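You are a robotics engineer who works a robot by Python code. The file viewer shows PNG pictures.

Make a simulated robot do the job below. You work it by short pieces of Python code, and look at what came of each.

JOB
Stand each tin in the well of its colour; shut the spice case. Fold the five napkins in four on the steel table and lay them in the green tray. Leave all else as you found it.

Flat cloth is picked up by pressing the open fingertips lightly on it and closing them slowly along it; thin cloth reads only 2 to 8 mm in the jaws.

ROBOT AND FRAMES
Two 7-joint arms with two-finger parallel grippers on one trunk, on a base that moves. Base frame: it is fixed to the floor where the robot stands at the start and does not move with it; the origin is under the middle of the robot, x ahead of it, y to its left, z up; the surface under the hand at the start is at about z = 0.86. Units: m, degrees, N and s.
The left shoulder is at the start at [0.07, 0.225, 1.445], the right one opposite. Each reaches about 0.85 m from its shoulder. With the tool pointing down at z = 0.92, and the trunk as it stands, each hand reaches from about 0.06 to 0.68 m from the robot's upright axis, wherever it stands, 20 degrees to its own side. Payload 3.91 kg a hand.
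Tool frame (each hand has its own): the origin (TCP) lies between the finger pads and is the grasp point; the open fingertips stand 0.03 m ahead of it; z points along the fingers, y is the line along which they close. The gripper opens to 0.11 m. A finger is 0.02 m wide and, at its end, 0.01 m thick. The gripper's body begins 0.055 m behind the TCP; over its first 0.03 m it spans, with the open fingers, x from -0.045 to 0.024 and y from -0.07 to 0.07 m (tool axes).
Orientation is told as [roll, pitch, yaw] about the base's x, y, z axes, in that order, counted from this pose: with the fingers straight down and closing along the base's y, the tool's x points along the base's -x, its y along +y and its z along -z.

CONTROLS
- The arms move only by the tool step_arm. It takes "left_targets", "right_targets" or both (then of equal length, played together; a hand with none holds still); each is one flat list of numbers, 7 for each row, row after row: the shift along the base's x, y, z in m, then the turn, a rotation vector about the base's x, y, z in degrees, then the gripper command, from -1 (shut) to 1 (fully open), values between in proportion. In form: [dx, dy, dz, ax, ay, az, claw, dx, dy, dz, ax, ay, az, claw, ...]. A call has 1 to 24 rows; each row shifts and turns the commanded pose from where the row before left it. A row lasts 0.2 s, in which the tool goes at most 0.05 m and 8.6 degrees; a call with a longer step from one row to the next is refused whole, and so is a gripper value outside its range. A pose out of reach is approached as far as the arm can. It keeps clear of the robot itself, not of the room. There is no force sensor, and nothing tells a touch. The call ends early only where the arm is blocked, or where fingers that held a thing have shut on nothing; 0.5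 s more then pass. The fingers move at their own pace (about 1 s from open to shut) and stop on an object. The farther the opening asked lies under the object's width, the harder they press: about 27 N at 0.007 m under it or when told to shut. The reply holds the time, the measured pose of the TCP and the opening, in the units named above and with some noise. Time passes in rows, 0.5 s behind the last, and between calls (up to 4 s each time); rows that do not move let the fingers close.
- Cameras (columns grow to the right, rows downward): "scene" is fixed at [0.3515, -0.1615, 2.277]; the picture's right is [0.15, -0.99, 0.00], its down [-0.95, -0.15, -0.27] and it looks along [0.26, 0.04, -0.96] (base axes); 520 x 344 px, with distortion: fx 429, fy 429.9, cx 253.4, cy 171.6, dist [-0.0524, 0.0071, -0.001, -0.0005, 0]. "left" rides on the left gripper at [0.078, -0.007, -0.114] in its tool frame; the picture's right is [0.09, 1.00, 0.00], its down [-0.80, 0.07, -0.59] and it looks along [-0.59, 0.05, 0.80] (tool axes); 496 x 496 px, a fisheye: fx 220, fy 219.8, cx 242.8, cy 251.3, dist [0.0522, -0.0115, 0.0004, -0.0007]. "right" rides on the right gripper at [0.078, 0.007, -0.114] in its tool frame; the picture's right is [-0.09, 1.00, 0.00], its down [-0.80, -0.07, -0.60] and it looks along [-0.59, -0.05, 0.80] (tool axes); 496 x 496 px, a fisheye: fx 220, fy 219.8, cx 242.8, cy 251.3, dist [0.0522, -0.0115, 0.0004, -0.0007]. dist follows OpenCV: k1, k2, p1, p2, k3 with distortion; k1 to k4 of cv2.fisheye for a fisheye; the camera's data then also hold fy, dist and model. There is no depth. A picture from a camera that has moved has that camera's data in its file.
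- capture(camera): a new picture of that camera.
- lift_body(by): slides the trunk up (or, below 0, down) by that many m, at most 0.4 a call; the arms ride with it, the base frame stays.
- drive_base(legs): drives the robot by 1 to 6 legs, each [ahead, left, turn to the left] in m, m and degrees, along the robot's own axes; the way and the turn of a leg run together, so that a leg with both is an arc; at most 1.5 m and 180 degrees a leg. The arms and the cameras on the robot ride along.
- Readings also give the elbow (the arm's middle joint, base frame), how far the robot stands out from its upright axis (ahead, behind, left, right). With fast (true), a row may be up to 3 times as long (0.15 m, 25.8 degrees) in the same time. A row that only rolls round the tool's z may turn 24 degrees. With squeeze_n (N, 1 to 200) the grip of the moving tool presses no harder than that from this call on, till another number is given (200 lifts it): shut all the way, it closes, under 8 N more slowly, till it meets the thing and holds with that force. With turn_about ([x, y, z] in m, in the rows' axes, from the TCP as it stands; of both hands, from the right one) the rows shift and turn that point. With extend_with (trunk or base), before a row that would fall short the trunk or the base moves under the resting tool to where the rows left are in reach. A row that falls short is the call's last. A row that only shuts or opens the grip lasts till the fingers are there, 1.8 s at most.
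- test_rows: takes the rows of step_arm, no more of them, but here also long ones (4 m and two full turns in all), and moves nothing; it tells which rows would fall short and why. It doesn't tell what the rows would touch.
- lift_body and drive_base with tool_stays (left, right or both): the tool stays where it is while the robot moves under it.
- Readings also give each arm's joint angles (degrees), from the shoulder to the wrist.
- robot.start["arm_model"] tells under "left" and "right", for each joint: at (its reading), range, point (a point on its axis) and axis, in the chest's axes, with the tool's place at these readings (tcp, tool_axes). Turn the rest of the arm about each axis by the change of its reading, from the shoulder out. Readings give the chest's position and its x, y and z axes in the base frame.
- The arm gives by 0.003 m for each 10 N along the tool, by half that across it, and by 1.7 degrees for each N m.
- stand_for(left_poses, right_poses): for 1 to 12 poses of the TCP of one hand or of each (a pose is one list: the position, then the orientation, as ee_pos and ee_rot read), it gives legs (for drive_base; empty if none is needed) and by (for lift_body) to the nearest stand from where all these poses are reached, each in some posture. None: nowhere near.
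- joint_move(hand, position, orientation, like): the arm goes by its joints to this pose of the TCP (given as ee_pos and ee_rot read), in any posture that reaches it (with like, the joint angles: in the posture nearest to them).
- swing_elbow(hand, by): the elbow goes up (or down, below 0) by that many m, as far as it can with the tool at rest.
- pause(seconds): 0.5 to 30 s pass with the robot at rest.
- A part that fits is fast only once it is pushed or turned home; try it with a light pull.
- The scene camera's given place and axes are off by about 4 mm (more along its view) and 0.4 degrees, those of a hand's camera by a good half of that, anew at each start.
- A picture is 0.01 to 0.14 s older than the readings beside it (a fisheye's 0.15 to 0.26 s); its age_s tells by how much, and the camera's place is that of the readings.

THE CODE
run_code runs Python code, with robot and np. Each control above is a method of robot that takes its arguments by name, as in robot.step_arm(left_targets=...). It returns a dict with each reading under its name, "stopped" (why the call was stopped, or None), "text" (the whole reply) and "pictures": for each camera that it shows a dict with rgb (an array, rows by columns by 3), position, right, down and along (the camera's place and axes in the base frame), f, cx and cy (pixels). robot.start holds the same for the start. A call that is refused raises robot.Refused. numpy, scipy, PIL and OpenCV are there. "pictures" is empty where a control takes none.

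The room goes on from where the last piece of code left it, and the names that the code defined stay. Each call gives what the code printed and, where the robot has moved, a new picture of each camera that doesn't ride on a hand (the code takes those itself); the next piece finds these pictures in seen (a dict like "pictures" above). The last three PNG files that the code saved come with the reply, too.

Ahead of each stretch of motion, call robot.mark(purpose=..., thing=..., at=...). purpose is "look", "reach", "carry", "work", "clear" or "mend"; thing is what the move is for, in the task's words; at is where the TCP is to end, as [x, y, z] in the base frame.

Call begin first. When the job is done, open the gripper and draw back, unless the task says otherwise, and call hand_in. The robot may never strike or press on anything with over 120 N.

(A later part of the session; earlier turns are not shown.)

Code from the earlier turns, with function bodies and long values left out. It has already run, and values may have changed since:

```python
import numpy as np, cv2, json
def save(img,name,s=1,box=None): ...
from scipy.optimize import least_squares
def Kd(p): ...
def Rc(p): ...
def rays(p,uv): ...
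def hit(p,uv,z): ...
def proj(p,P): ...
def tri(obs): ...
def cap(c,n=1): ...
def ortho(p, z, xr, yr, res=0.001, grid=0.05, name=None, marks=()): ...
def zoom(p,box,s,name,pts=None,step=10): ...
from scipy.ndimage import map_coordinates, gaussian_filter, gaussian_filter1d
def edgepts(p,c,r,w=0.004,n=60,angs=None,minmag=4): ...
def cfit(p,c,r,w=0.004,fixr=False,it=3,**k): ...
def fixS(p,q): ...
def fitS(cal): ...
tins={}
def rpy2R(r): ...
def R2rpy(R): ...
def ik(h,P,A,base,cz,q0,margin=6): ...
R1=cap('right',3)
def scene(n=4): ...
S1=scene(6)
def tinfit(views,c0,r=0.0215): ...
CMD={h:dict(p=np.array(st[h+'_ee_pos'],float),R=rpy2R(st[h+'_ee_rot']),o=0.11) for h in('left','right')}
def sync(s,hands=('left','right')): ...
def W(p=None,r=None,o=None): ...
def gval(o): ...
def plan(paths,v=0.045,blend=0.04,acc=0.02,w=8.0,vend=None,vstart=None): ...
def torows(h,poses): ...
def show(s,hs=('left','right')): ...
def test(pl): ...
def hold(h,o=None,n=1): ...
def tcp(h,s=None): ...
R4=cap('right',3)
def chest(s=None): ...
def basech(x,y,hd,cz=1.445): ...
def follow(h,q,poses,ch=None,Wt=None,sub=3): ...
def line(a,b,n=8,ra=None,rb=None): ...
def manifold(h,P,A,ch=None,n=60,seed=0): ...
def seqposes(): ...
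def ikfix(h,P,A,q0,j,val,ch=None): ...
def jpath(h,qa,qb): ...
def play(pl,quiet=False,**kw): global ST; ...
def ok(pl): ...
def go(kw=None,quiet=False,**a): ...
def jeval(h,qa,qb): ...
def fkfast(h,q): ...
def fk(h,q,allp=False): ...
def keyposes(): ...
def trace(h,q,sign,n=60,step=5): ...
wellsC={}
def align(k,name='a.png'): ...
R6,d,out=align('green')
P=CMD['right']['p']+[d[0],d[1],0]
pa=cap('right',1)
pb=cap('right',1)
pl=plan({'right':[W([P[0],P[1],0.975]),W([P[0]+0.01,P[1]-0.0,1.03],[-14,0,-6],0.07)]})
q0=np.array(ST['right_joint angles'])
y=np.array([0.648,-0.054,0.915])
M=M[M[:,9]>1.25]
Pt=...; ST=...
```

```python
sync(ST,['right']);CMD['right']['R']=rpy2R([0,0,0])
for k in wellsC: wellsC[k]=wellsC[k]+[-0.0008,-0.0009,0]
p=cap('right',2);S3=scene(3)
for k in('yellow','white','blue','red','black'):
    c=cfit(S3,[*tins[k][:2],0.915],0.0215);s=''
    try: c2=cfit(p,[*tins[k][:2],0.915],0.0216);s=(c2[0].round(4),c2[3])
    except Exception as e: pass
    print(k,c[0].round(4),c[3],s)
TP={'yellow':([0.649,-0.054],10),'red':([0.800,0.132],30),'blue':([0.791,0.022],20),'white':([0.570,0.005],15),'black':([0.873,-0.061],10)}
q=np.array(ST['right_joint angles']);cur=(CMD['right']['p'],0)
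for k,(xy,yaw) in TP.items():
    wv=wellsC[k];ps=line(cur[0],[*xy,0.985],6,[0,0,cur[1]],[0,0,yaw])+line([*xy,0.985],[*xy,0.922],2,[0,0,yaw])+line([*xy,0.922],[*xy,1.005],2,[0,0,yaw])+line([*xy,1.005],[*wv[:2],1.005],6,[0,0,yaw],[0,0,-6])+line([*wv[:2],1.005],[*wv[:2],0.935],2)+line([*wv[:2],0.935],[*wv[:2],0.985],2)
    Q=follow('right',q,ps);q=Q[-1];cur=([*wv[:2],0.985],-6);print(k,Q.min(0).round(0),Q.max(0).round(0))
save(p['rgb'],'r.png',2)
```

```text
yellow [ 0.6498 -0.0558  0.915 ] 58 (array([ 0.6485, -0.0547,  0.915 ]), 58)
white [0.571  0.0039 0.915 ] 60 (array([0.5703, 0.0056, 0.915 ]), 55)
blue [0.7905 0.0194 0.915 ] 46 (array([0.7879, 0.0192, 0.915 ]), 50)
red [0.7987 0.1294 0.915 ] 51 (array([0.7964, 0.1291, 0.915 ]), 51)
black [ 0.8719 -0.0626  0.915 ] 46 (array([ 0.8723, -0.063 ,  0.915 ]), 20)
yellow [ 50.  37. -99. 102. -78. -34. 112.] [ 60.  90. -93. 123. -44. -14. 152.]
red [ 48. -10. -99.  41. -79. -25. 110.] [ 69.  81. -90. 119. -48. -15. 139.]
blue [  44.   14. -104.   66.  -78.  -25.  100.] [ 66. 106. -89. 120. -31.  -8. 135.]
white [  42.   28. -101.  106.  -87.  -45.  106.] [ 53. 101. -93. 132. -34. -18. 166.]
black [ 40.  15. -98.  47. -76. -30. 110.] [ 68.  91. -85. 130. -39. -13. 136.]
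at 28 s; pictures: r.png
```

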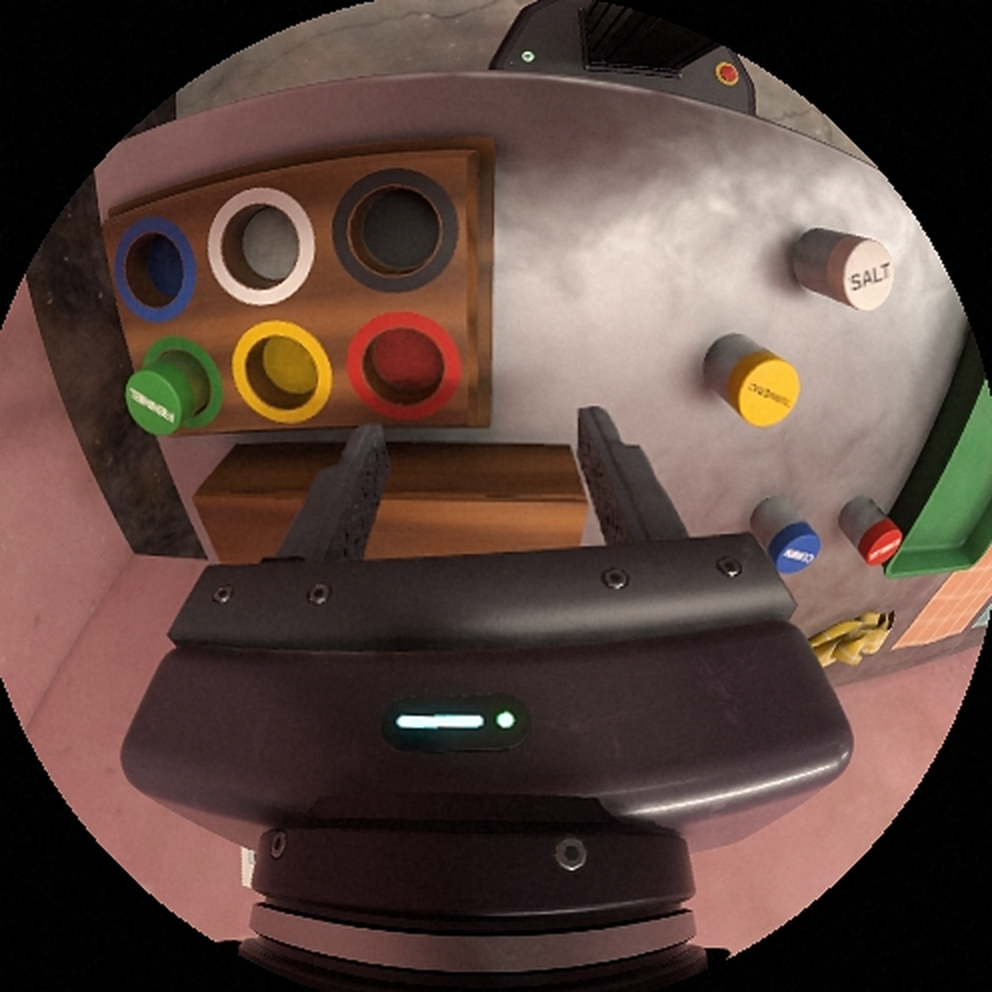

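```python
WOFF=np.array([0.0018,0.0024])   # TCP minus tin centre as the hand camera reads it
def pick_tin(k,pre=()):
    xy,yaw=TP[k]
    robot.mark(purpose='reach',thing=k+' tin',at=[*xy,0.922])
    go(right=list(pre)+[W([*xy,0.985],[0,0,yaw],0.068),W([*xy,0.922])],blend=0.03,quiet=True)
    s=play({'right':hold('right',0.0,1)},squeeze_n=20)
    assert 0.040<s['right_opening']<0.046
def carry_tin(k):
    xy,yaw=TP[k];t=wellsC[k][:2]+WOFF
    robot.mark(purpose='carry',thing=k+' tin',at=[*t,0.9355])
    go(right=[W([*xy,1.01]),W([*t,1.01],[0,0,-6]),W([*t,0.970])],blend=0.035)
    return align(k)
def set_tin(k,d):
    P=CMD['right']['p']+[d[0],d[1],0]
    go(right=[W([P[0],P[1],0.964]),W([P[0],P[1],0.9352])],v=0.015,blend=0.002)
    robot.mark(purpose='clear',thing=k+' tin',at=[P[0],P[1],0.99])
    play({'right':hold('right',0.058,1)},quiet=True)
    return [W([P[0],P[1],0.995])]
TP['yellow']=([0.650,-0.054],5)
pick_tin('yellow');p,d,out=carry_tin('yellow')
```

```text
rows 1 t 30.9
  right pos [0.6505, -0.0531, 0.9227] rot [-0.2, 0.2, 4.8] open 0.0428 err mm [0.5 0.9 0.7] q [52.1, 37.7, -97.7, 102.3, -63.7, -35.2, 143.4]
rows 12 t 33.8
  right pos [0.6247, -0.3418, 0.9701] rot [0.0, 0.3, -6.0] open 0.0428 err mm [ 0.3 -0.   0.1] q [53.6, 86.2, -97.2, 109.2, -48.8, -15.2, 113.4]
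   red [0.5 1.1 0. ] 60;   yellow [0.8 0.9 0. ] 44;   green [0.3 0.9 0. ] 37;   white [0.5 0.7 0. ] 60;   blue [0.6 0.7 0. ] 60;   black [0.4 0.9 0. ] 60;
tin [ 0.6226 -0.344   0.9626] 57 tcp [ 0.6247 -0.3418  0.9701] d mm [0.8 0.8]
at 34 s; pictures: scene, a.png
```

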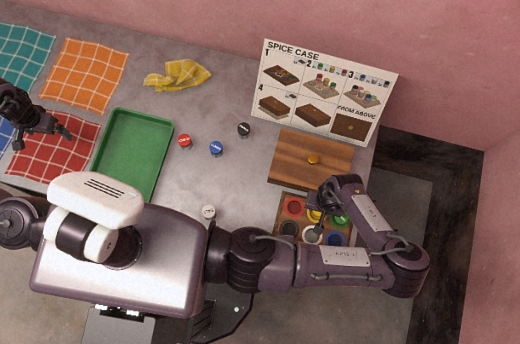

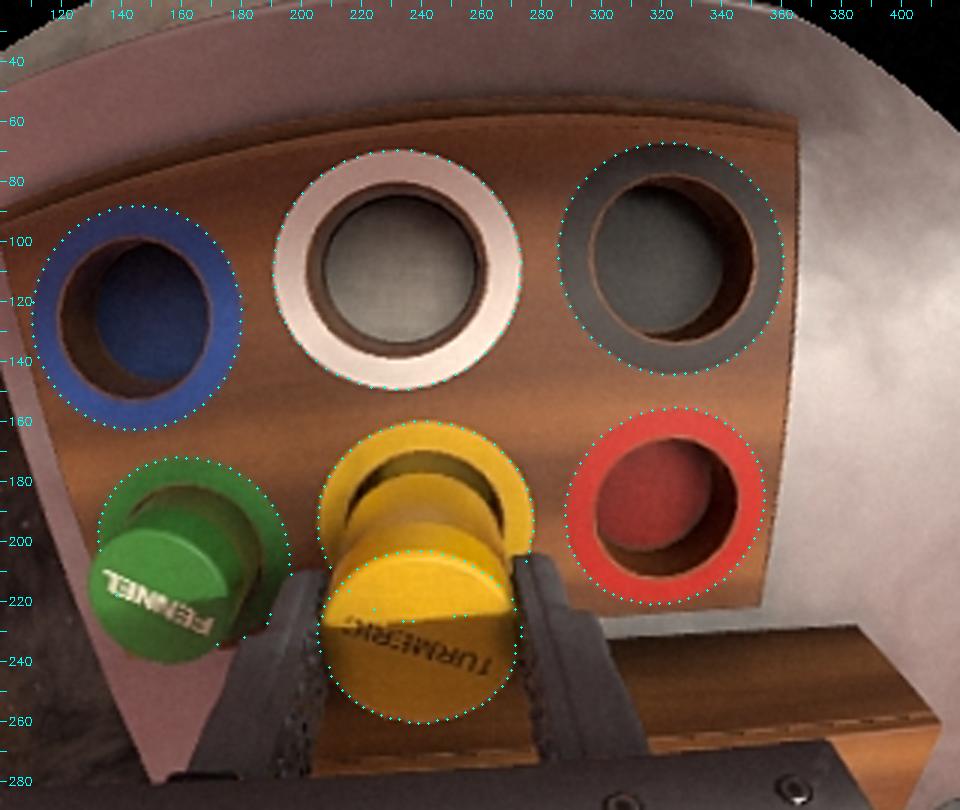

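```python
for k in wellsC: wellsC[k]=wellsC[k]+[0.0005,0.0008,0]
pre=set_tin('yellow',d)
TP['red']=([0.799,0.131],22)
pick_tin('red',pre);p,d,out=carry_tin('red')
```

```text
rows 3 t 34.7
  right pos [0.6255, -0.341, 0.9356] rot [0.0, 0.2, -6.0] open 0.0428 err mm [0.3 0.  0.4] q [50.4, 81.6, -98.8, 103.8, -43.7, -15.5, 112.1]
rows 1 t 41.8
  right pos [0.7989, 0.1313, 0.9224] rot [0.0, 0.2, 22.1] open 0.0428 err mm [-0.1  0.3  0.4] q [63.2, -7.8, -102.6, 46.2, -65.3, -13.3, 122.0]
rows 15 t 46.0
  right pos [0.6326, -0.2647, 0.9701] rot [0.1, -0.1, -5.9] open 0.0428 err mm [0.4 0.5 0.1] q [60.0, 77.7, -103.2, 114.8, -52.0, -22.3, 126.0]
   red [ 0.3 -0.5  0. ] 45;   yellow [ 0.3 -0.6  0. ] 41;   green [-0.4 -0.6  0. ] 43;   white [ 0.  -0.8  0. ] 60;   blue [ 0.1 -0.7  0. ] 60;   black [-0.1 -0.6  0. ] 60;
tin [ 0.6308 -0.2671  0.9626] 55 tcp [ 0.6326 -0.2647  0.9701] d mm [-0.1 -1.1]
at 46 s; pictures: scene, a.png
```

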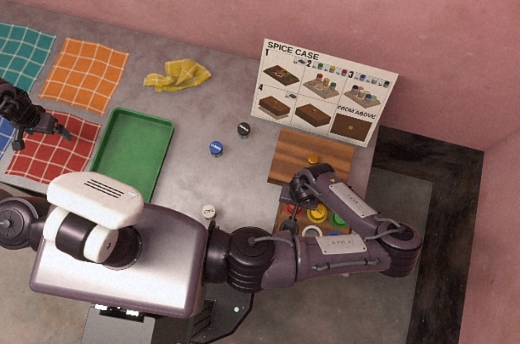

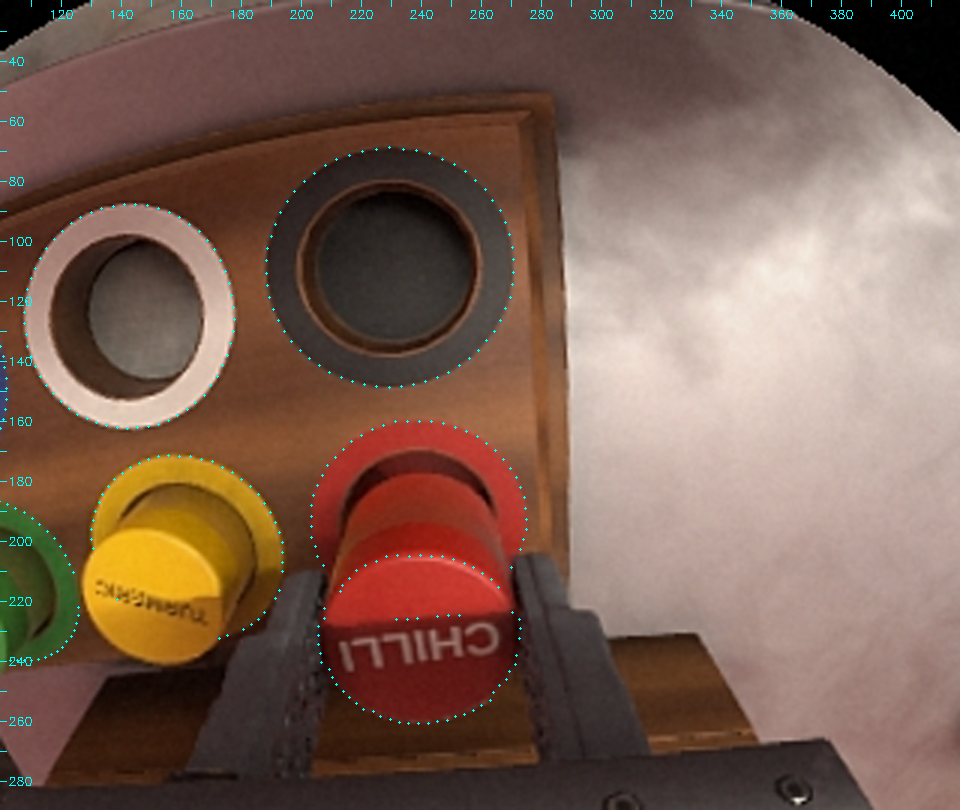

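```python
pre=set_tin('red',d)
TP['blue']=([0.7905,0.021],5)
pick_tin('blue',pre);p,d,out=carry_tin('blue')
```

```text
rows 3 t 47.2
  right pos [0.6328, -0.2656, 0.936] rot [0.1, -0.1, -5.9] open 0.0428 err mm [0.7 0.7 0.8] q [56.3, 73.9, -104.4, 109.3, -46.4, -22.6, 123.4]
rows 1 t 53.9
  right pos [0.79, 0.0224, 0.9223] rot [-0.2, -0.1, 5.0] open 0.0428 err mm [-0.5  1.4  0.3] q [63.5, 14.2, -101.0, 69.1, -64.1, -18.1, 138.3]
rows 16 t 58.2
  right pos [0.5432, -0.4081, 0.97] rot [-0.2, 0.1, -6.1] open 0.0428 err mm [1.1 1.4 0. ] q [58.4, 100.5, -111.3, 110.4, -38.0, -11.0, 99.6]
   red [1.4 0.3 0. ] 38;   yellow [1.3 0.1 0. ] 25;   green [-0.2  0.7  0. ] 29;   white [1.2 0.  0. ] 60;   blue [1.6 0.1 0. ] 41;   black [1.1 0.2 0. ] 60;
tin [ 0.541  -0.4106  0.9625] 49 tcp [ 0.5432 -0.4081  0.97  ] d mm [ 0.9 -1.2]
at 58 s; pictures: scene, a.png
```

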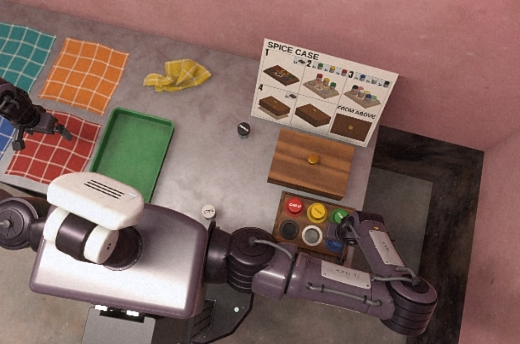

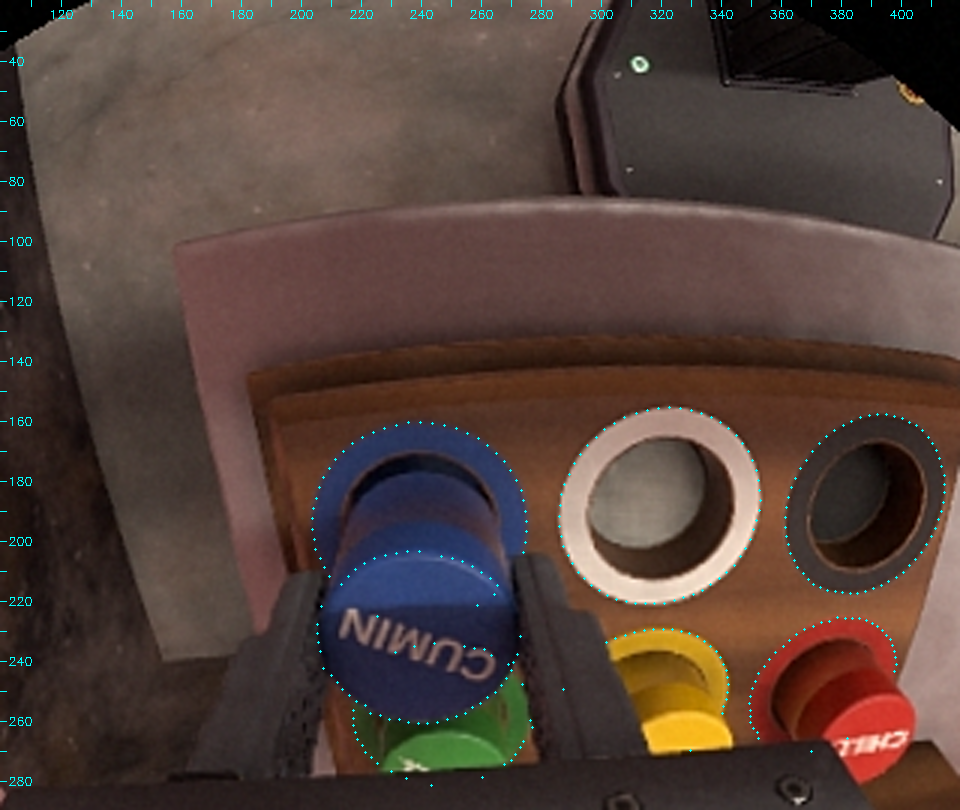

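```python
pre=set_tin('blue',d)
TP['white']=([0.5712,0.005],22)
pick_tin('white',pre);p,d,out=carry_tin('white')
```

```text
rows 3 t 59.4
  right pos [0.5434, -0.4098, 0.9353] rot [-0.2, 0.1, -6.1] open 0.0428 err mm [0.4 1.  0.1] q [55.6, 94.4, -114.4, 104.8, -31.8, -10.4, 100.3]
rows 1 t 66.3
  right pos [0.5713, 0.0062, 0.9221] rot [-0.2, 0.3, 21.9] open 0.043 err mm [0.1 1.2 0.1] q [53.7, 26.2, -108.7, 107.0, -64.4, -41.0, 145.0]
rows 13 t 69.9
  right pos [0.549, -0.3328, 0.9704] rot [0.0, 0.1, -6.0] open 0.043 err mm [-0.3  0.8  0.4] q [59.9, 95.7, -113.2, 119.3, -39.7, -20.3, 109.3]
   red [1.6 0.  0. ] 25;   yellow [ 1.  -0.2  0. ] 26;   green [ 0.3 -0.2  0. ] 30;   white [ 1.1 -0.5  0. ] 41;   blue [ 1.2 -0.7  0. ] 41;   black [ 0.9 -0.2  0. ] 60;
tin [ 0.5485 -0.3352  0.9629] 51 tcp [ 0.549  -0.3328  0.9704] d mm [ 0.1 -1.3]
at 70 s; pictures: scene, a.png
```

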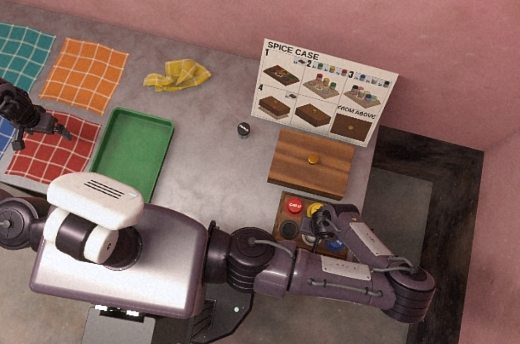

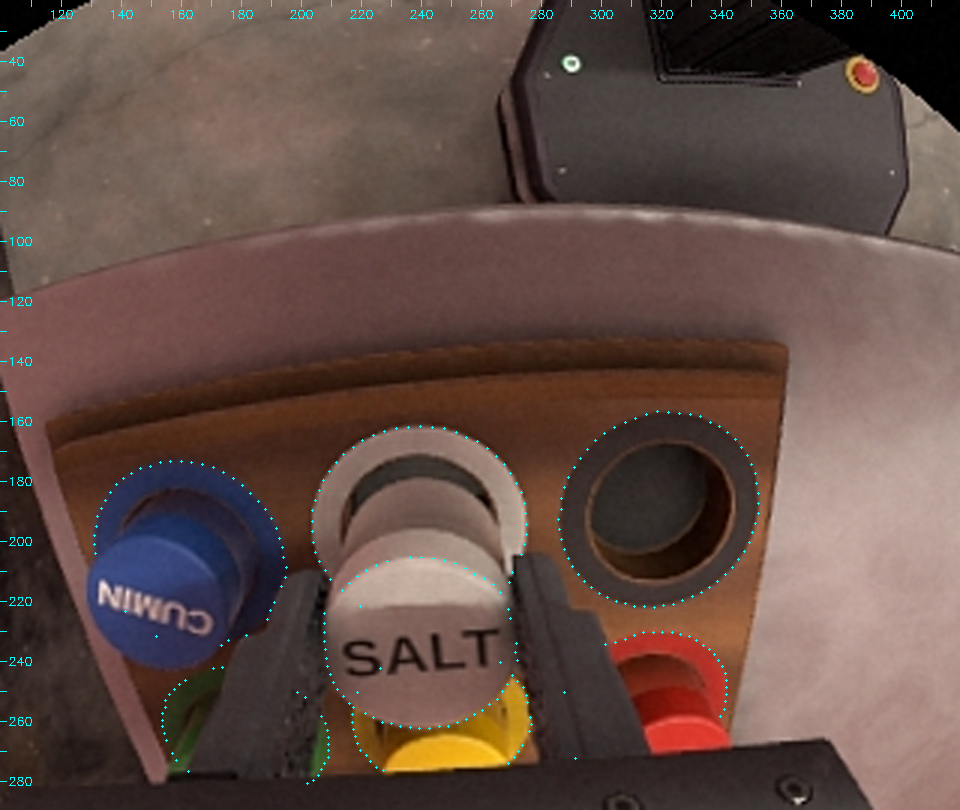

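```python
pre=set_tin('white',d)
TP['black']=([0.8725,-0.0612],-4)
WOFF=np.array([0.0022,0.0015])
pick_tin('black',pre);Rk=cap('right',3);p,d,out=carry_tin('black');save(Rk['rgb'],'r.png',2)
```

```text
rows 3 t 71.0
  right pos [0.5492, -0.334, 0.9355] rot [0.0, 0.1, -6.0] open 0.043 err mm [-0.2  0.8  0.3] q [56.6, 89.8, -115.6, 113.5, -33.2, -20.1, 108.8]
rows 1 t 77.9
  right pos [0.8716, -0.0603, 0.9223] rot [-0.2, -0.1, -3.9] open 0.0428 err mm [-0.9  0.9  0.3] q [66.8, 15.8, -102.7, 52.7, -61.3, -7.0, 131.7]
rows 14 t 81.9
  right pos [0.5571, -0.2571, 0.9703] rot [-0.1, 0.0, -6.0] open 0.0428 err mm [0.2 1.6 0.3] q [57.6, 85.6, -110.9, 124.8, -43.3, -29.5, 122.7]
   red [ 0.  -0.4  0. ] 27;   yellow [ 1.  -1.1  0. ] 28;   green [ 0.5 -1.2  0. ] 40;   white [ 0.7 -1.3  0. ] 42;   blue [ 0.6 -1.3  0. ] 45;   black [ 0.8 -0.8  0. ] 41;
tin [ 0.5547 -0.2594  0.9628] 49 tcp [ 0.5571 -0.2571  0.9703] d mm [ 0.9 -1.6]
at 82 s; pictures: scene, a.png, r.png
```

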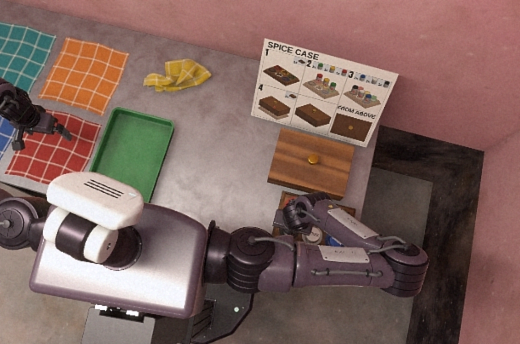

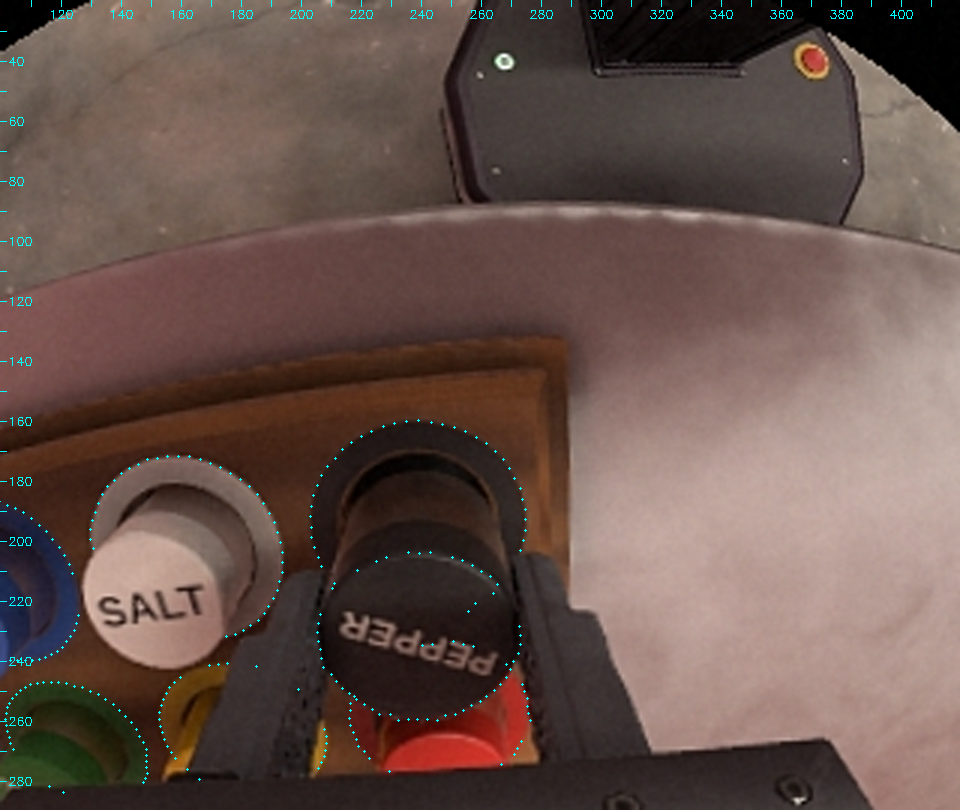

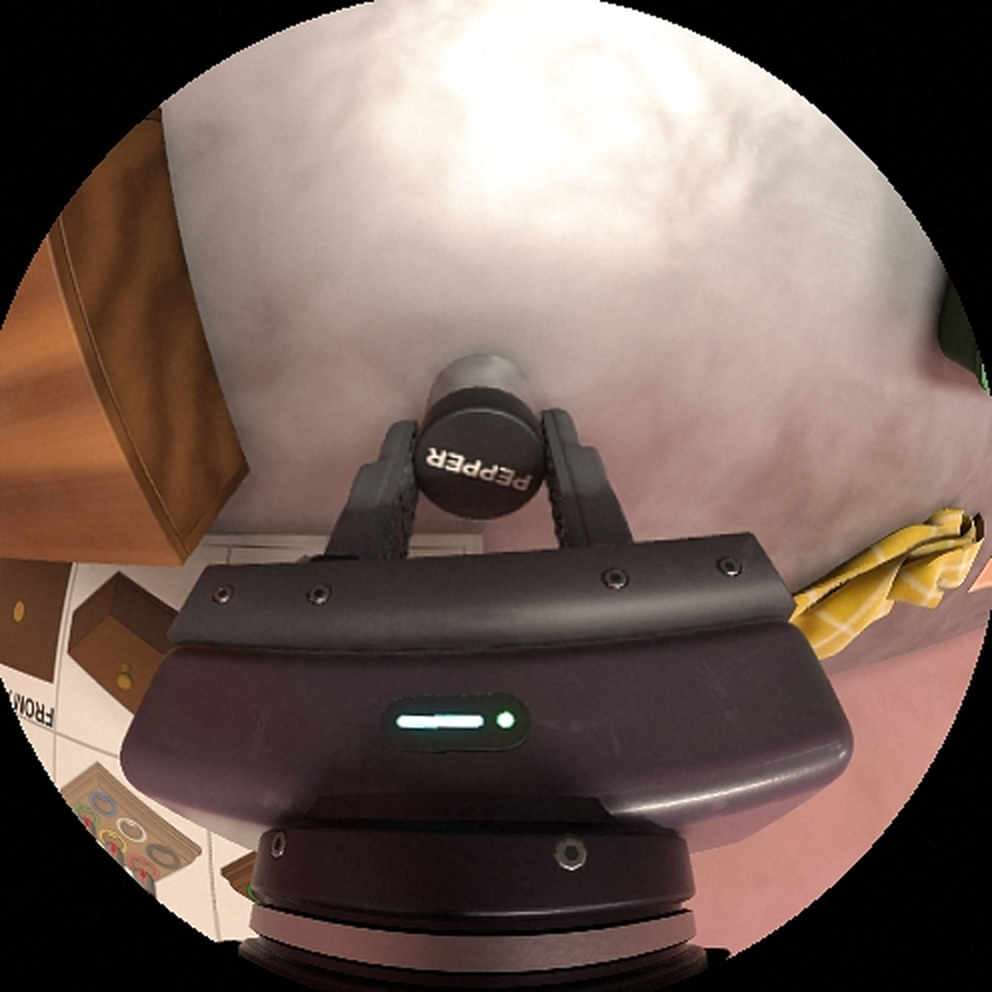

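```python
S4=scene(4);kn=cfit(S4,hit(S4,(313,157.8),0.955),0.0165,w=0.003);print(kn[:2])
pre=set_tin('black',d)
k0=kn[0]+[0,0.002,0]
robot.mark(purpose='reach',thing='spice case lid',at=[k0[0],k0[1],0.962])
go(right=[W([*pre[0]['p'][:2],1.01]),W([k0[0]-0.0,k0[1],1.015],[0,0,-6],0.06)])
R7=cap('right',4);save(R7['rgb'],'r.png',2);S5=scene(4);zoom(S5,(250,110,380,280),7,'a.png');
```

```text
(array([ 0.788 , -0.3057,  0.955 ]), np.float64(0.016403322580475353))
rows 3 t 83.3
  right pos [0.5578, -0.2589, 0.9348] rot [-0.1, 0.0, -5.9] open 0.0428 err mm [-0.   1.4 -0.4] q [53.9, 80.6, -112.4, 118.5, -36.9, -29.4, 120.3]
rows 9 t 86.9
  right pos [0.7869, -0.3031, 1.0142] rot [0.0, 0.3, -6.0] open 0.0608 err mm [-1.1  0.6 -0.8] q [73.4, 63.2, -99.0, 88.7, -66.0, -6.7, 120.6]
at 87 s; pictures: scene, r.png, a.png
```

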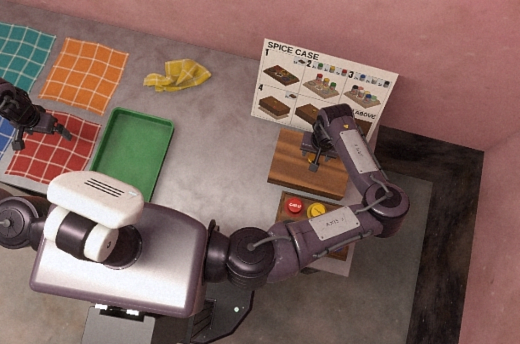

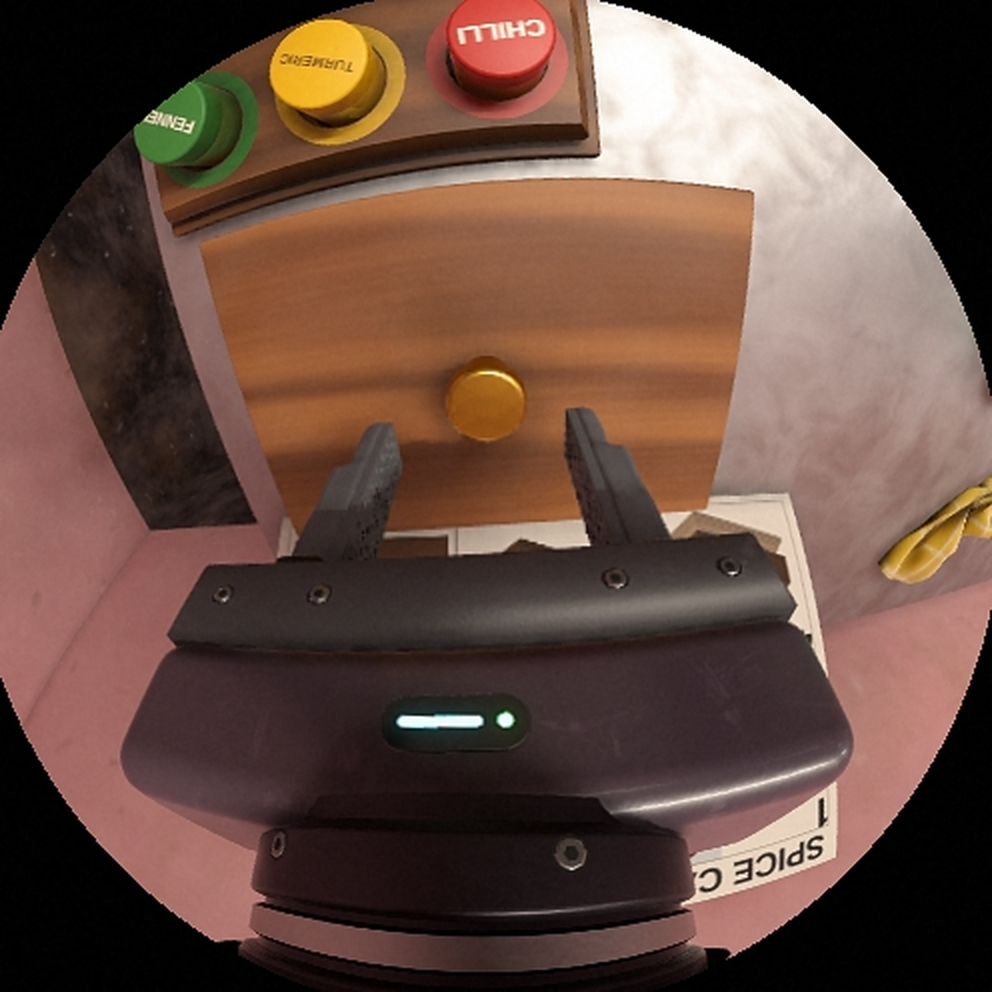

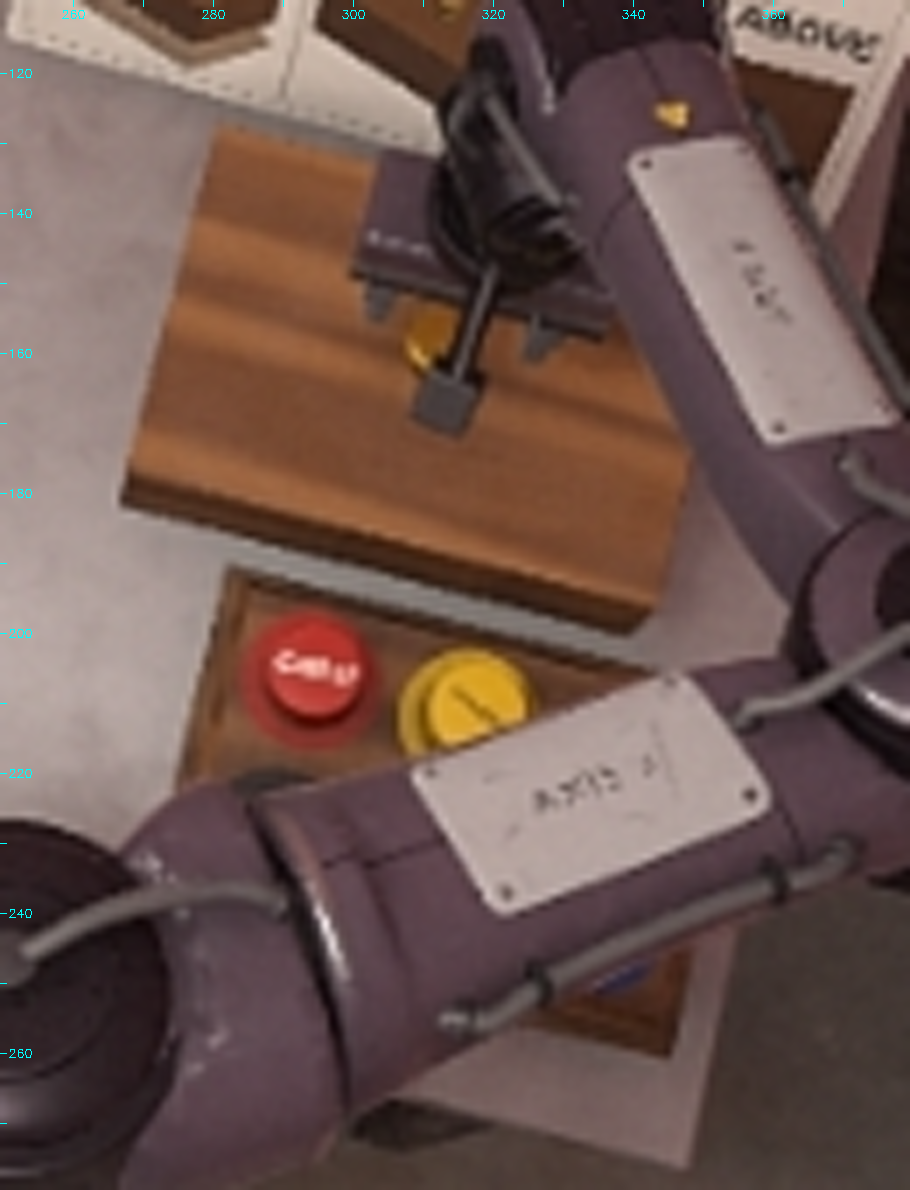

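```python
def lineedge(p,a,b,z,w=0.006,n=30,minmag=4):
    a=np.array(a[:2]);b=np.array(b[:2]);d=(b-a)/np.linalg.norm(b-a);nv=np.array([-d[1],d[0]]);img=p['rgb'].astype(float);out=[];rr=np.linspace(-w,w,41)
    for t in np.linspace(0.06,0.94,n):
        c=a+(b-a)*t;uv=proj(p,np.c_[c[0]+rr*nv[0],c[1]+rr*nv[1],np.full(41,z)])
        pr=np.stack([map_coordinates(img[...,k],[uv[:,1],uv[:,0]],order=1,mode='nearest') for k in range(3)],1);px=np.linalg.norm(uv[-1]-uv[0])/40
        g=np.linalg.norm(gaussian_filter1d(pr,max(1,0.6/px),axis=0,order=1,mode='nearest'),axis=1)/px;i=np.argmax(g)
        if 1<i<39 and g[i]>minmag: out.append(uv[i]+0.5*(g[i-1]-g[i+1])/(g[i-1]-2*g[i]+g[i+1])*(uv[i+1]-uv[i-1])/2)
    return np.array(out).reshape(-1,2)
def rectc(q):
    c,s=np.cos(np.radians(q[2])),np.sin(np.radians(q[2]));return np.array([[q[0]+c*a*q[3]-s*b*q[4],q[1]+s*a*q[3]+c*b*q[4]] for a,b in((-1,1),(-1,-1),(1,-1),(1,1))])
def rfit(p,q,z,w=0.008,sides=(0,1,2,3),fix=None):
    q=np.array(q,float)
    for it in range(3):
        C=rectc(q);E={i:lineedge(p,C[i],C[(i+1)%4],z,w) for i in sides};Pp={i:hit(p,E[i],z)[:,:2] for i in sides}
        def f(x):
            x=x if fix is None else np.r_[x[:3],fix];C=rectc(x);r=[]
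            for i in sides:
                d=C[(i+1)%4]-C[i];d/=np.linalg.norm(d);r.append((Pp[i]-C[i])@[-d[1],d[0]])
            return np.concatenate(r)
        s=least_squares(f,q,loss='cauchy',f_scale=0.0005,x_scale=[1,1,100,1,1]);q=s.x if fix is None else np.r_[s.x[:3],fix];w=max(0.003,w*.6)
    return q,np.vstack(list(E.values())),(np.abs(s.fun)<0.001).mean()
for z in(0.92,0.925,0.93): print(z,rfit(R7,[0.786,-0.305,-6,0.089,0.128],z)[::2],rfit(S1,[0.786,-0.305,-6,0.089,0.128],z,sides=(1,2,3))[::2])
for z in(0.95,0.955,0.96): print('knob',cfit(R7,hit(R7,(242.8,201.5),z),0.016,w=0.003)[:2])
print('lid corner',tri([(R7,(376.8,96)),(R4,(248.5,256))]),tri([(R7,(100.3,122)),(R4,(60.5,260.5))]),tri([(R7,(354,253.5)),(Rk,(93,281))]))
print('bottom',hit(Rk,(124,234),0.855),hit(R1,(180,193),0.855),tri([(Rk,(124,234)),(R1,(180,193))]))
Wc=np.array([wellsC[k] for k in('red','yellow','green','black','white','blue')]);print(Wc.mean(0),np.degrees(np.arctan2(*(-(Wc[0]-Wc[2]+Wc[3]-Wc[5]))[[0,1]]*[1,-1])))
print('case scene',rfit(S1,[0.587,-0.342,-5.3,0.089,0.128],0.867,w=0.005)[::2])
ortho(R7,0.925,(0.58,0.92),(-0.5,-0.12),0.0004,name='o.png');ortho(p,0.867,(0.44,0.66),(-0.5,-0.15),0.0004,name='a.png');
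```

```text
0.92 (array([ 0.7859, -0.3033, -6.1359,  0.0933,  0.1335]), np.float64(0.9642857142857143)) (array([ 1.2414, -0.3565, -6.5159, -0.3661,  0.1291]), np.float64(0.8444444444444444))
0.925 (array([ 0.7841, -0.303 , -6.1363,  0.091 ,  0.1303]), np.float64(0.9642857142857143)) (array([-0.5981, -0.1457, -6.6007,  1.4835,  0.1271]), np.float64(0.8478260869565217))
0.93 (array([ 0.7823, -0.3026, -6.1354,  0.0888,  0.1271]), np.float64(0.9642857142857143)) (array([-2.0655,  0.0189, -6.4822,  2.9582,  0.1274]), np.float64(0.9777777777777777))
knob (array([ 0.7879, -0.3041,  0.95  ]), np.float64(0.017210924049547844))
knob (array([ 0.7858, -0.3036,  0.955 ]), np.float64(0.016731254146453794))
knob (array([ 0.7836, -0.3032,  0.96  ]), np.float64(0.016248145178906603))
lid corner (array([ 0.7109, -0.1674,  0.9374]), [array([3.7, 2.9]), array([-3.1, -2.5])]) (array([ 0.6817, -0.4195,  0.9287]), [array([-0.3, -0.1]), array([0.2, 0. ])]) (array([ 0.8839, -0.184 ,  0.929 ]), [array([0., 0.]), array([-0. , -0.1])])
bottom [ 0.8857 -0.1901  0.855 ] [ 0.8904 -0.188   0.855 ] (array([ 0.887 , -0.1877,  0.8575]), [array([1.3, 2. ]), array([-0.8, -1.7])])
[ 0.5854 -0.3397  0.894 ] -5.3259757852532585
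case scene (array([ 0.5862, -0.3442, -5.3646,  0.09  ,  0.1282]), np.float64(0.9829059829059829))
at 87 s; pictures: o.png, a.png
```

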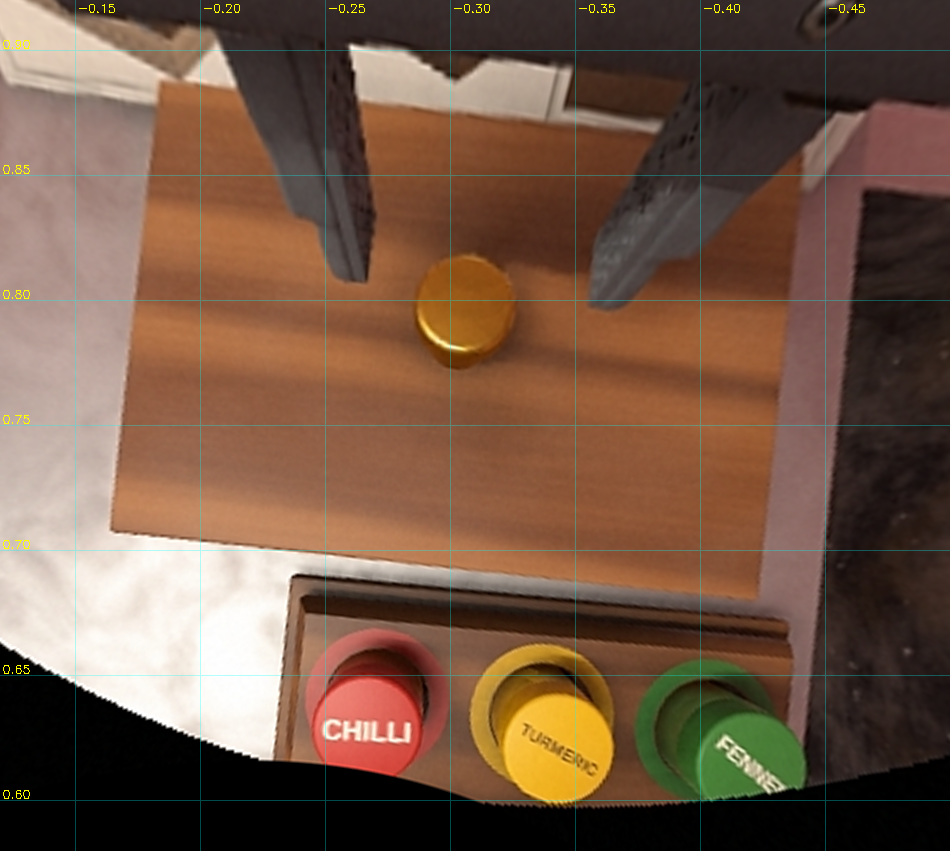

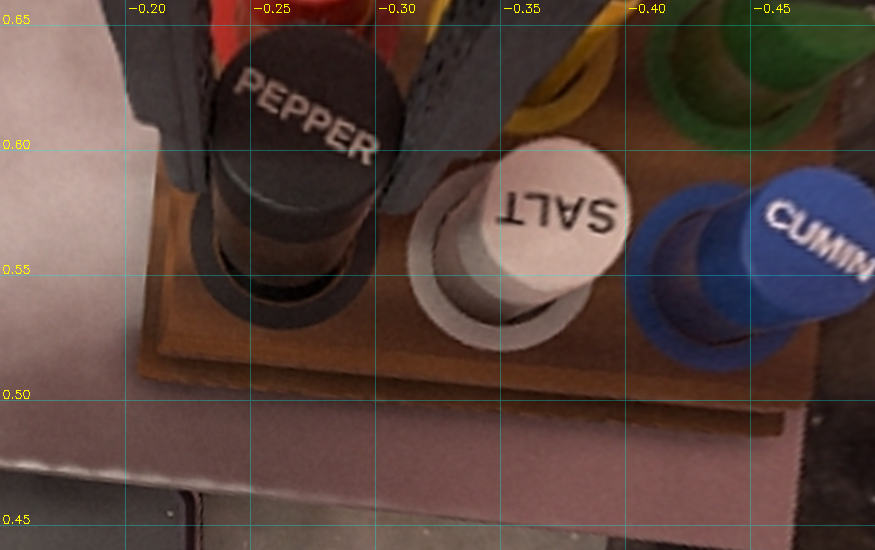

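```python
for k in('red','yellow','green'): print(k,(1000*(cfit(R7,wellsC[k],0.0332,fixr=True)[0]-wellsC[k])).round(1))
kx=np.array([0.7843,-0.3008])
go(right=[W([*kx,0.9635],None,0.052)],v=0.025)
s=play({'right':hold('right',0.0,1)},squeeze_n=40)
R8=cap('right',2);Pg=tcp('right')[0];q8=rfit(R8,[0.783,-0.3028,-6.14,0.0897,0.1284],0.928,sides=(0,1,3),fix=[0.0897,0.1284]);print(q8[0],q8[2])
assert s['right_opening']>0.02
t=np.array([0.5858,-0.3400])+(Pg[:2]-q8[0][:2]);yaw=-6+(-5.33-q8[0][2]);print(t,yaw)
robot.mark(purpose='carry',thing='spice case lid',at=[*t,0.975])
go(right=[W([*kx,1.056]),W([*t,1.056],[0,0,yaw]),W([*t,1.040])],v=0.035,blend=0.008)
R9=cap('right',3);save(R9['rgb'],'r.png',2);L9=cap('left',2)
S6=scene(3);zoom(S6,(250,150,380,290),7,'a.png');save(L9['rgb'],'l.png',2)
```

```text
red [-1.4 -0.2  0. ]
yellow [-1.2 -0.5  0. ]
green [-1.6 -0.6  0. ]
rows 3 t 88.5
  right pos [0.7841, -0.3, 0.9636] rot [0.0, 0.2, -6.0] open 0.0518 err mm [-0.2  0.8  0.1] q [67.6, 59.4, -100.1, 83.0, -59.3, -7.7, 118.6]
rows 1 t 89.6
  right pos [0.7836, -0.2998, 0.9633] rot [0.0, 0.1, -6.0] open 0.0331 err mm [-0.7  1.  -0.2] q [67.4, 59.5, -100.1, 83.2, -59.1, -7.8, 118.6]
[ 0.7834 -0.3028 -5.9723  0.0897  0.1284] 0.6823529411764706
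[ 0.586 -0.337] -5.357671750448819
rows 11 t 92.4
  right pos [0.5858, -0.336, 1.0403] rot [-0.1, 0.2, -5.5] open 0.0331 err mm [-0.2  1.   0.3] q [70.7, 100.6, -105.7, 124.6, -58.7, -15.9, 114.6]
at 92 s; pictures: scene, r.png, a.png, l.png
```

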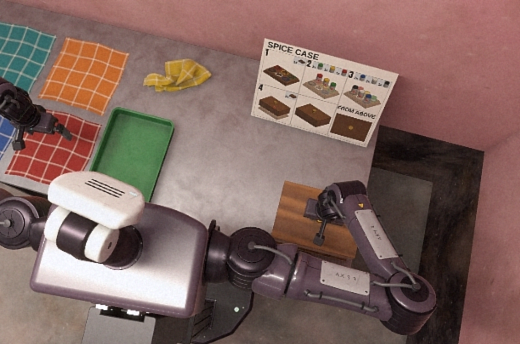

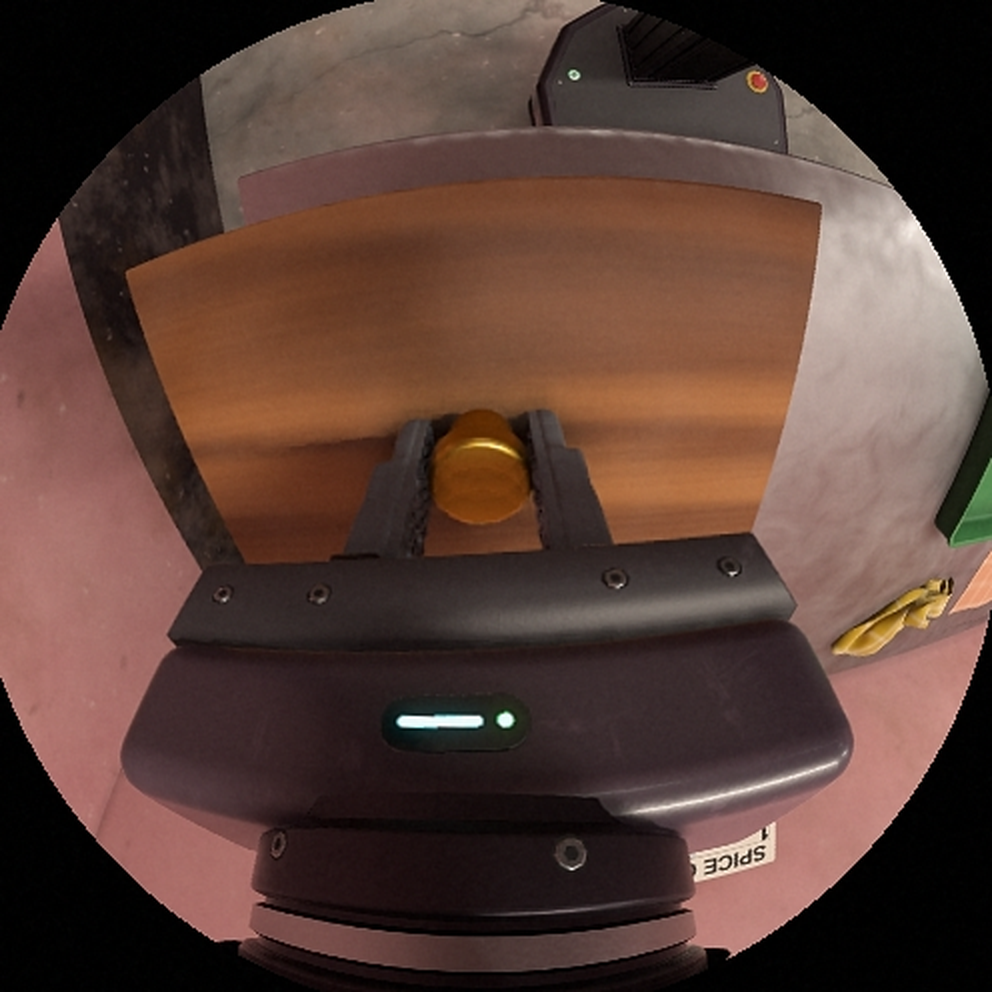

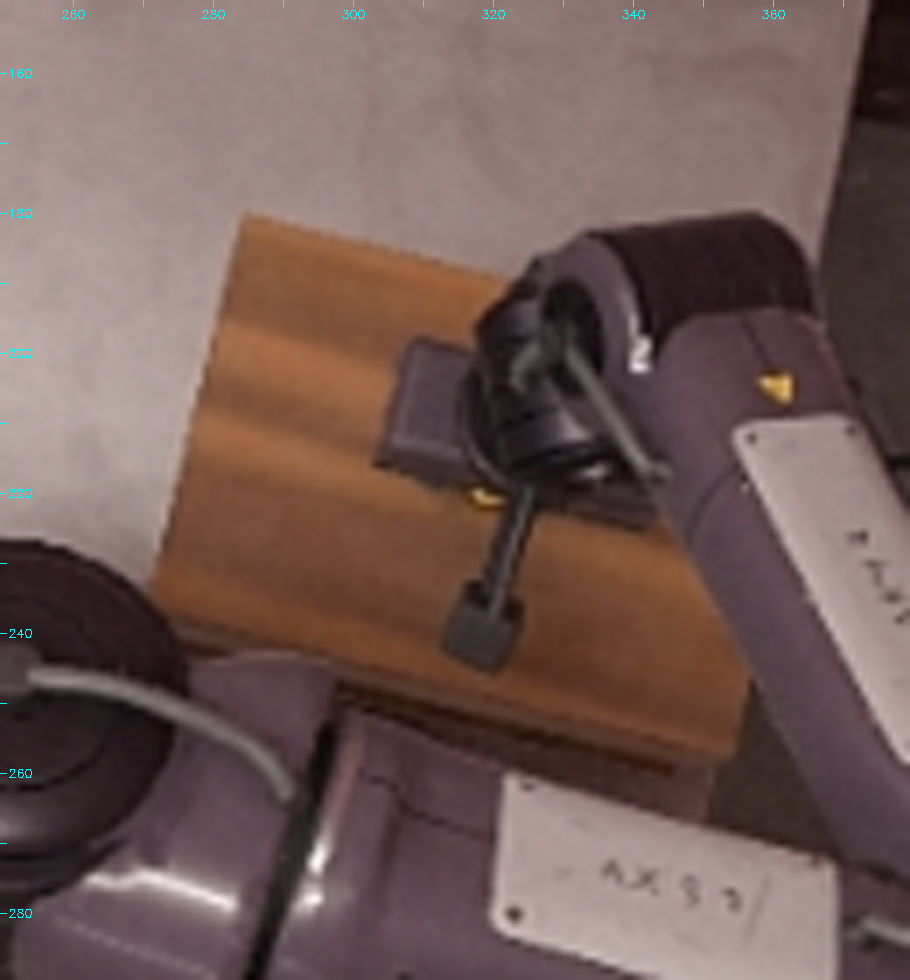

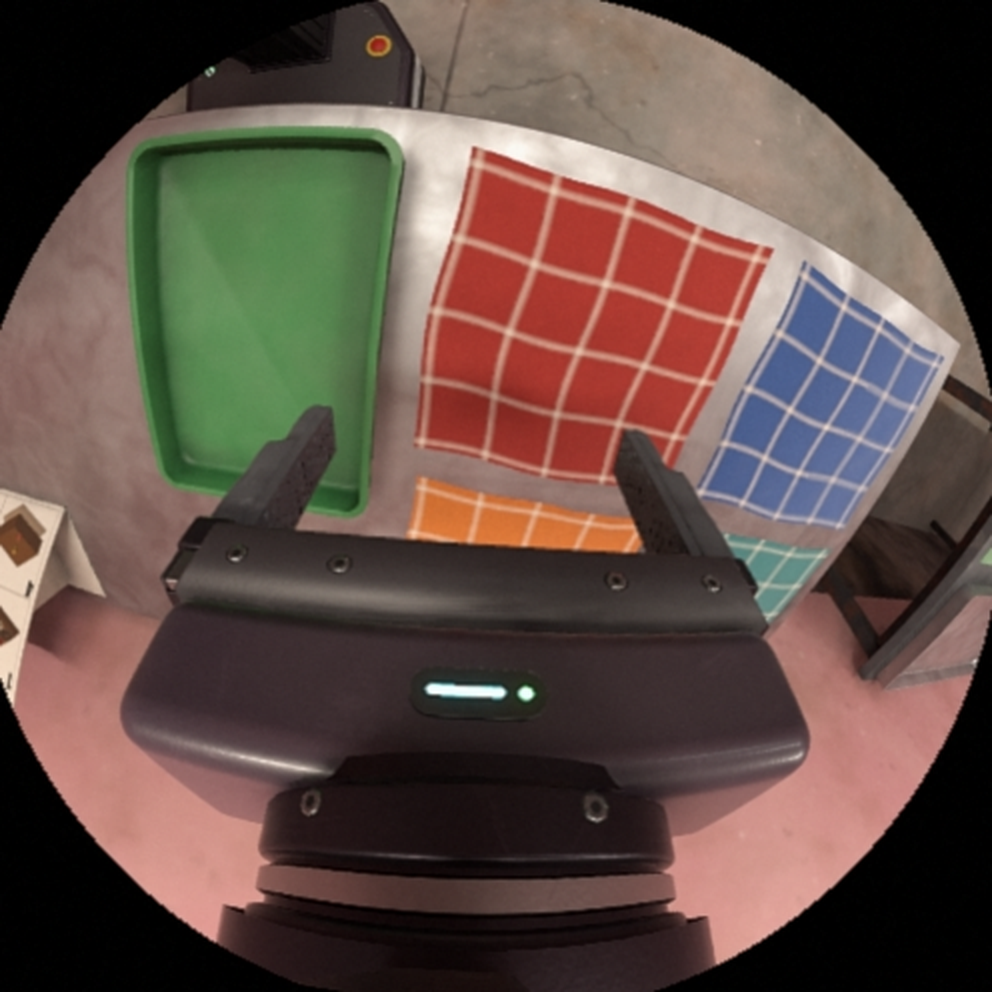

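```python
zl=0.928+tcp('right')[0][2]-Pg[2]
q9=rfit(R9,[0.586,-0.339,-5.4,0.0897,0.1284],zl,sides=(0,1,3),fix=[0.0897,0.1284]);print(q9[0],q9[2])
save(np.abs(R9['rgb'].astype(int)-R8['rgb']).astype(np.uint8),'d.png',2)
dd=np.array([0.5858,-0.340])-q9[0][:2];print(dd)
if np.abs(dd).max()<0.003 and abs(q9[0][2]+5.33)<0.6:
    P=CMD['right']['p']+[dd[0],dd[1],0]
    go(right=[W([P[0],P[1],1.005]),W([P[0],P[1],0.9755])],v=0.012)
    R10=cap('right',2);zl=0.928+tcp('right')[0][2]-Pg[2]
    print(rfit(R10,[0.586,-0.339,-5.4,0.0897,0.1284],zl,sides=(0,1,3),fix=[0.0897,0.1284])[::2]);save(R10['rgb'],'r.png',2)
```

```text
[ 0.5855 -0.3394 -5.5389  0.0897  0.1284] 0.6705882352941176
[ 0.0003 -0.0006]
rows 6 t 94.1
  right pos [0.5857, -0.3371, 0.9756] rot [-0.2, 0.2, -5.5] open 0.0331 err mm [-0.6  0.5  0.1] q [64.1, 91.9, -111.5, 115.7, -45.5, -18.0, 111.9]
(array([ 0.5857, -0.3393, -5.6359,  0.0897,  0.1284]), np.float64(0.6823529411764706))
at 94 s; pictures: scene, d.png, r.png
```

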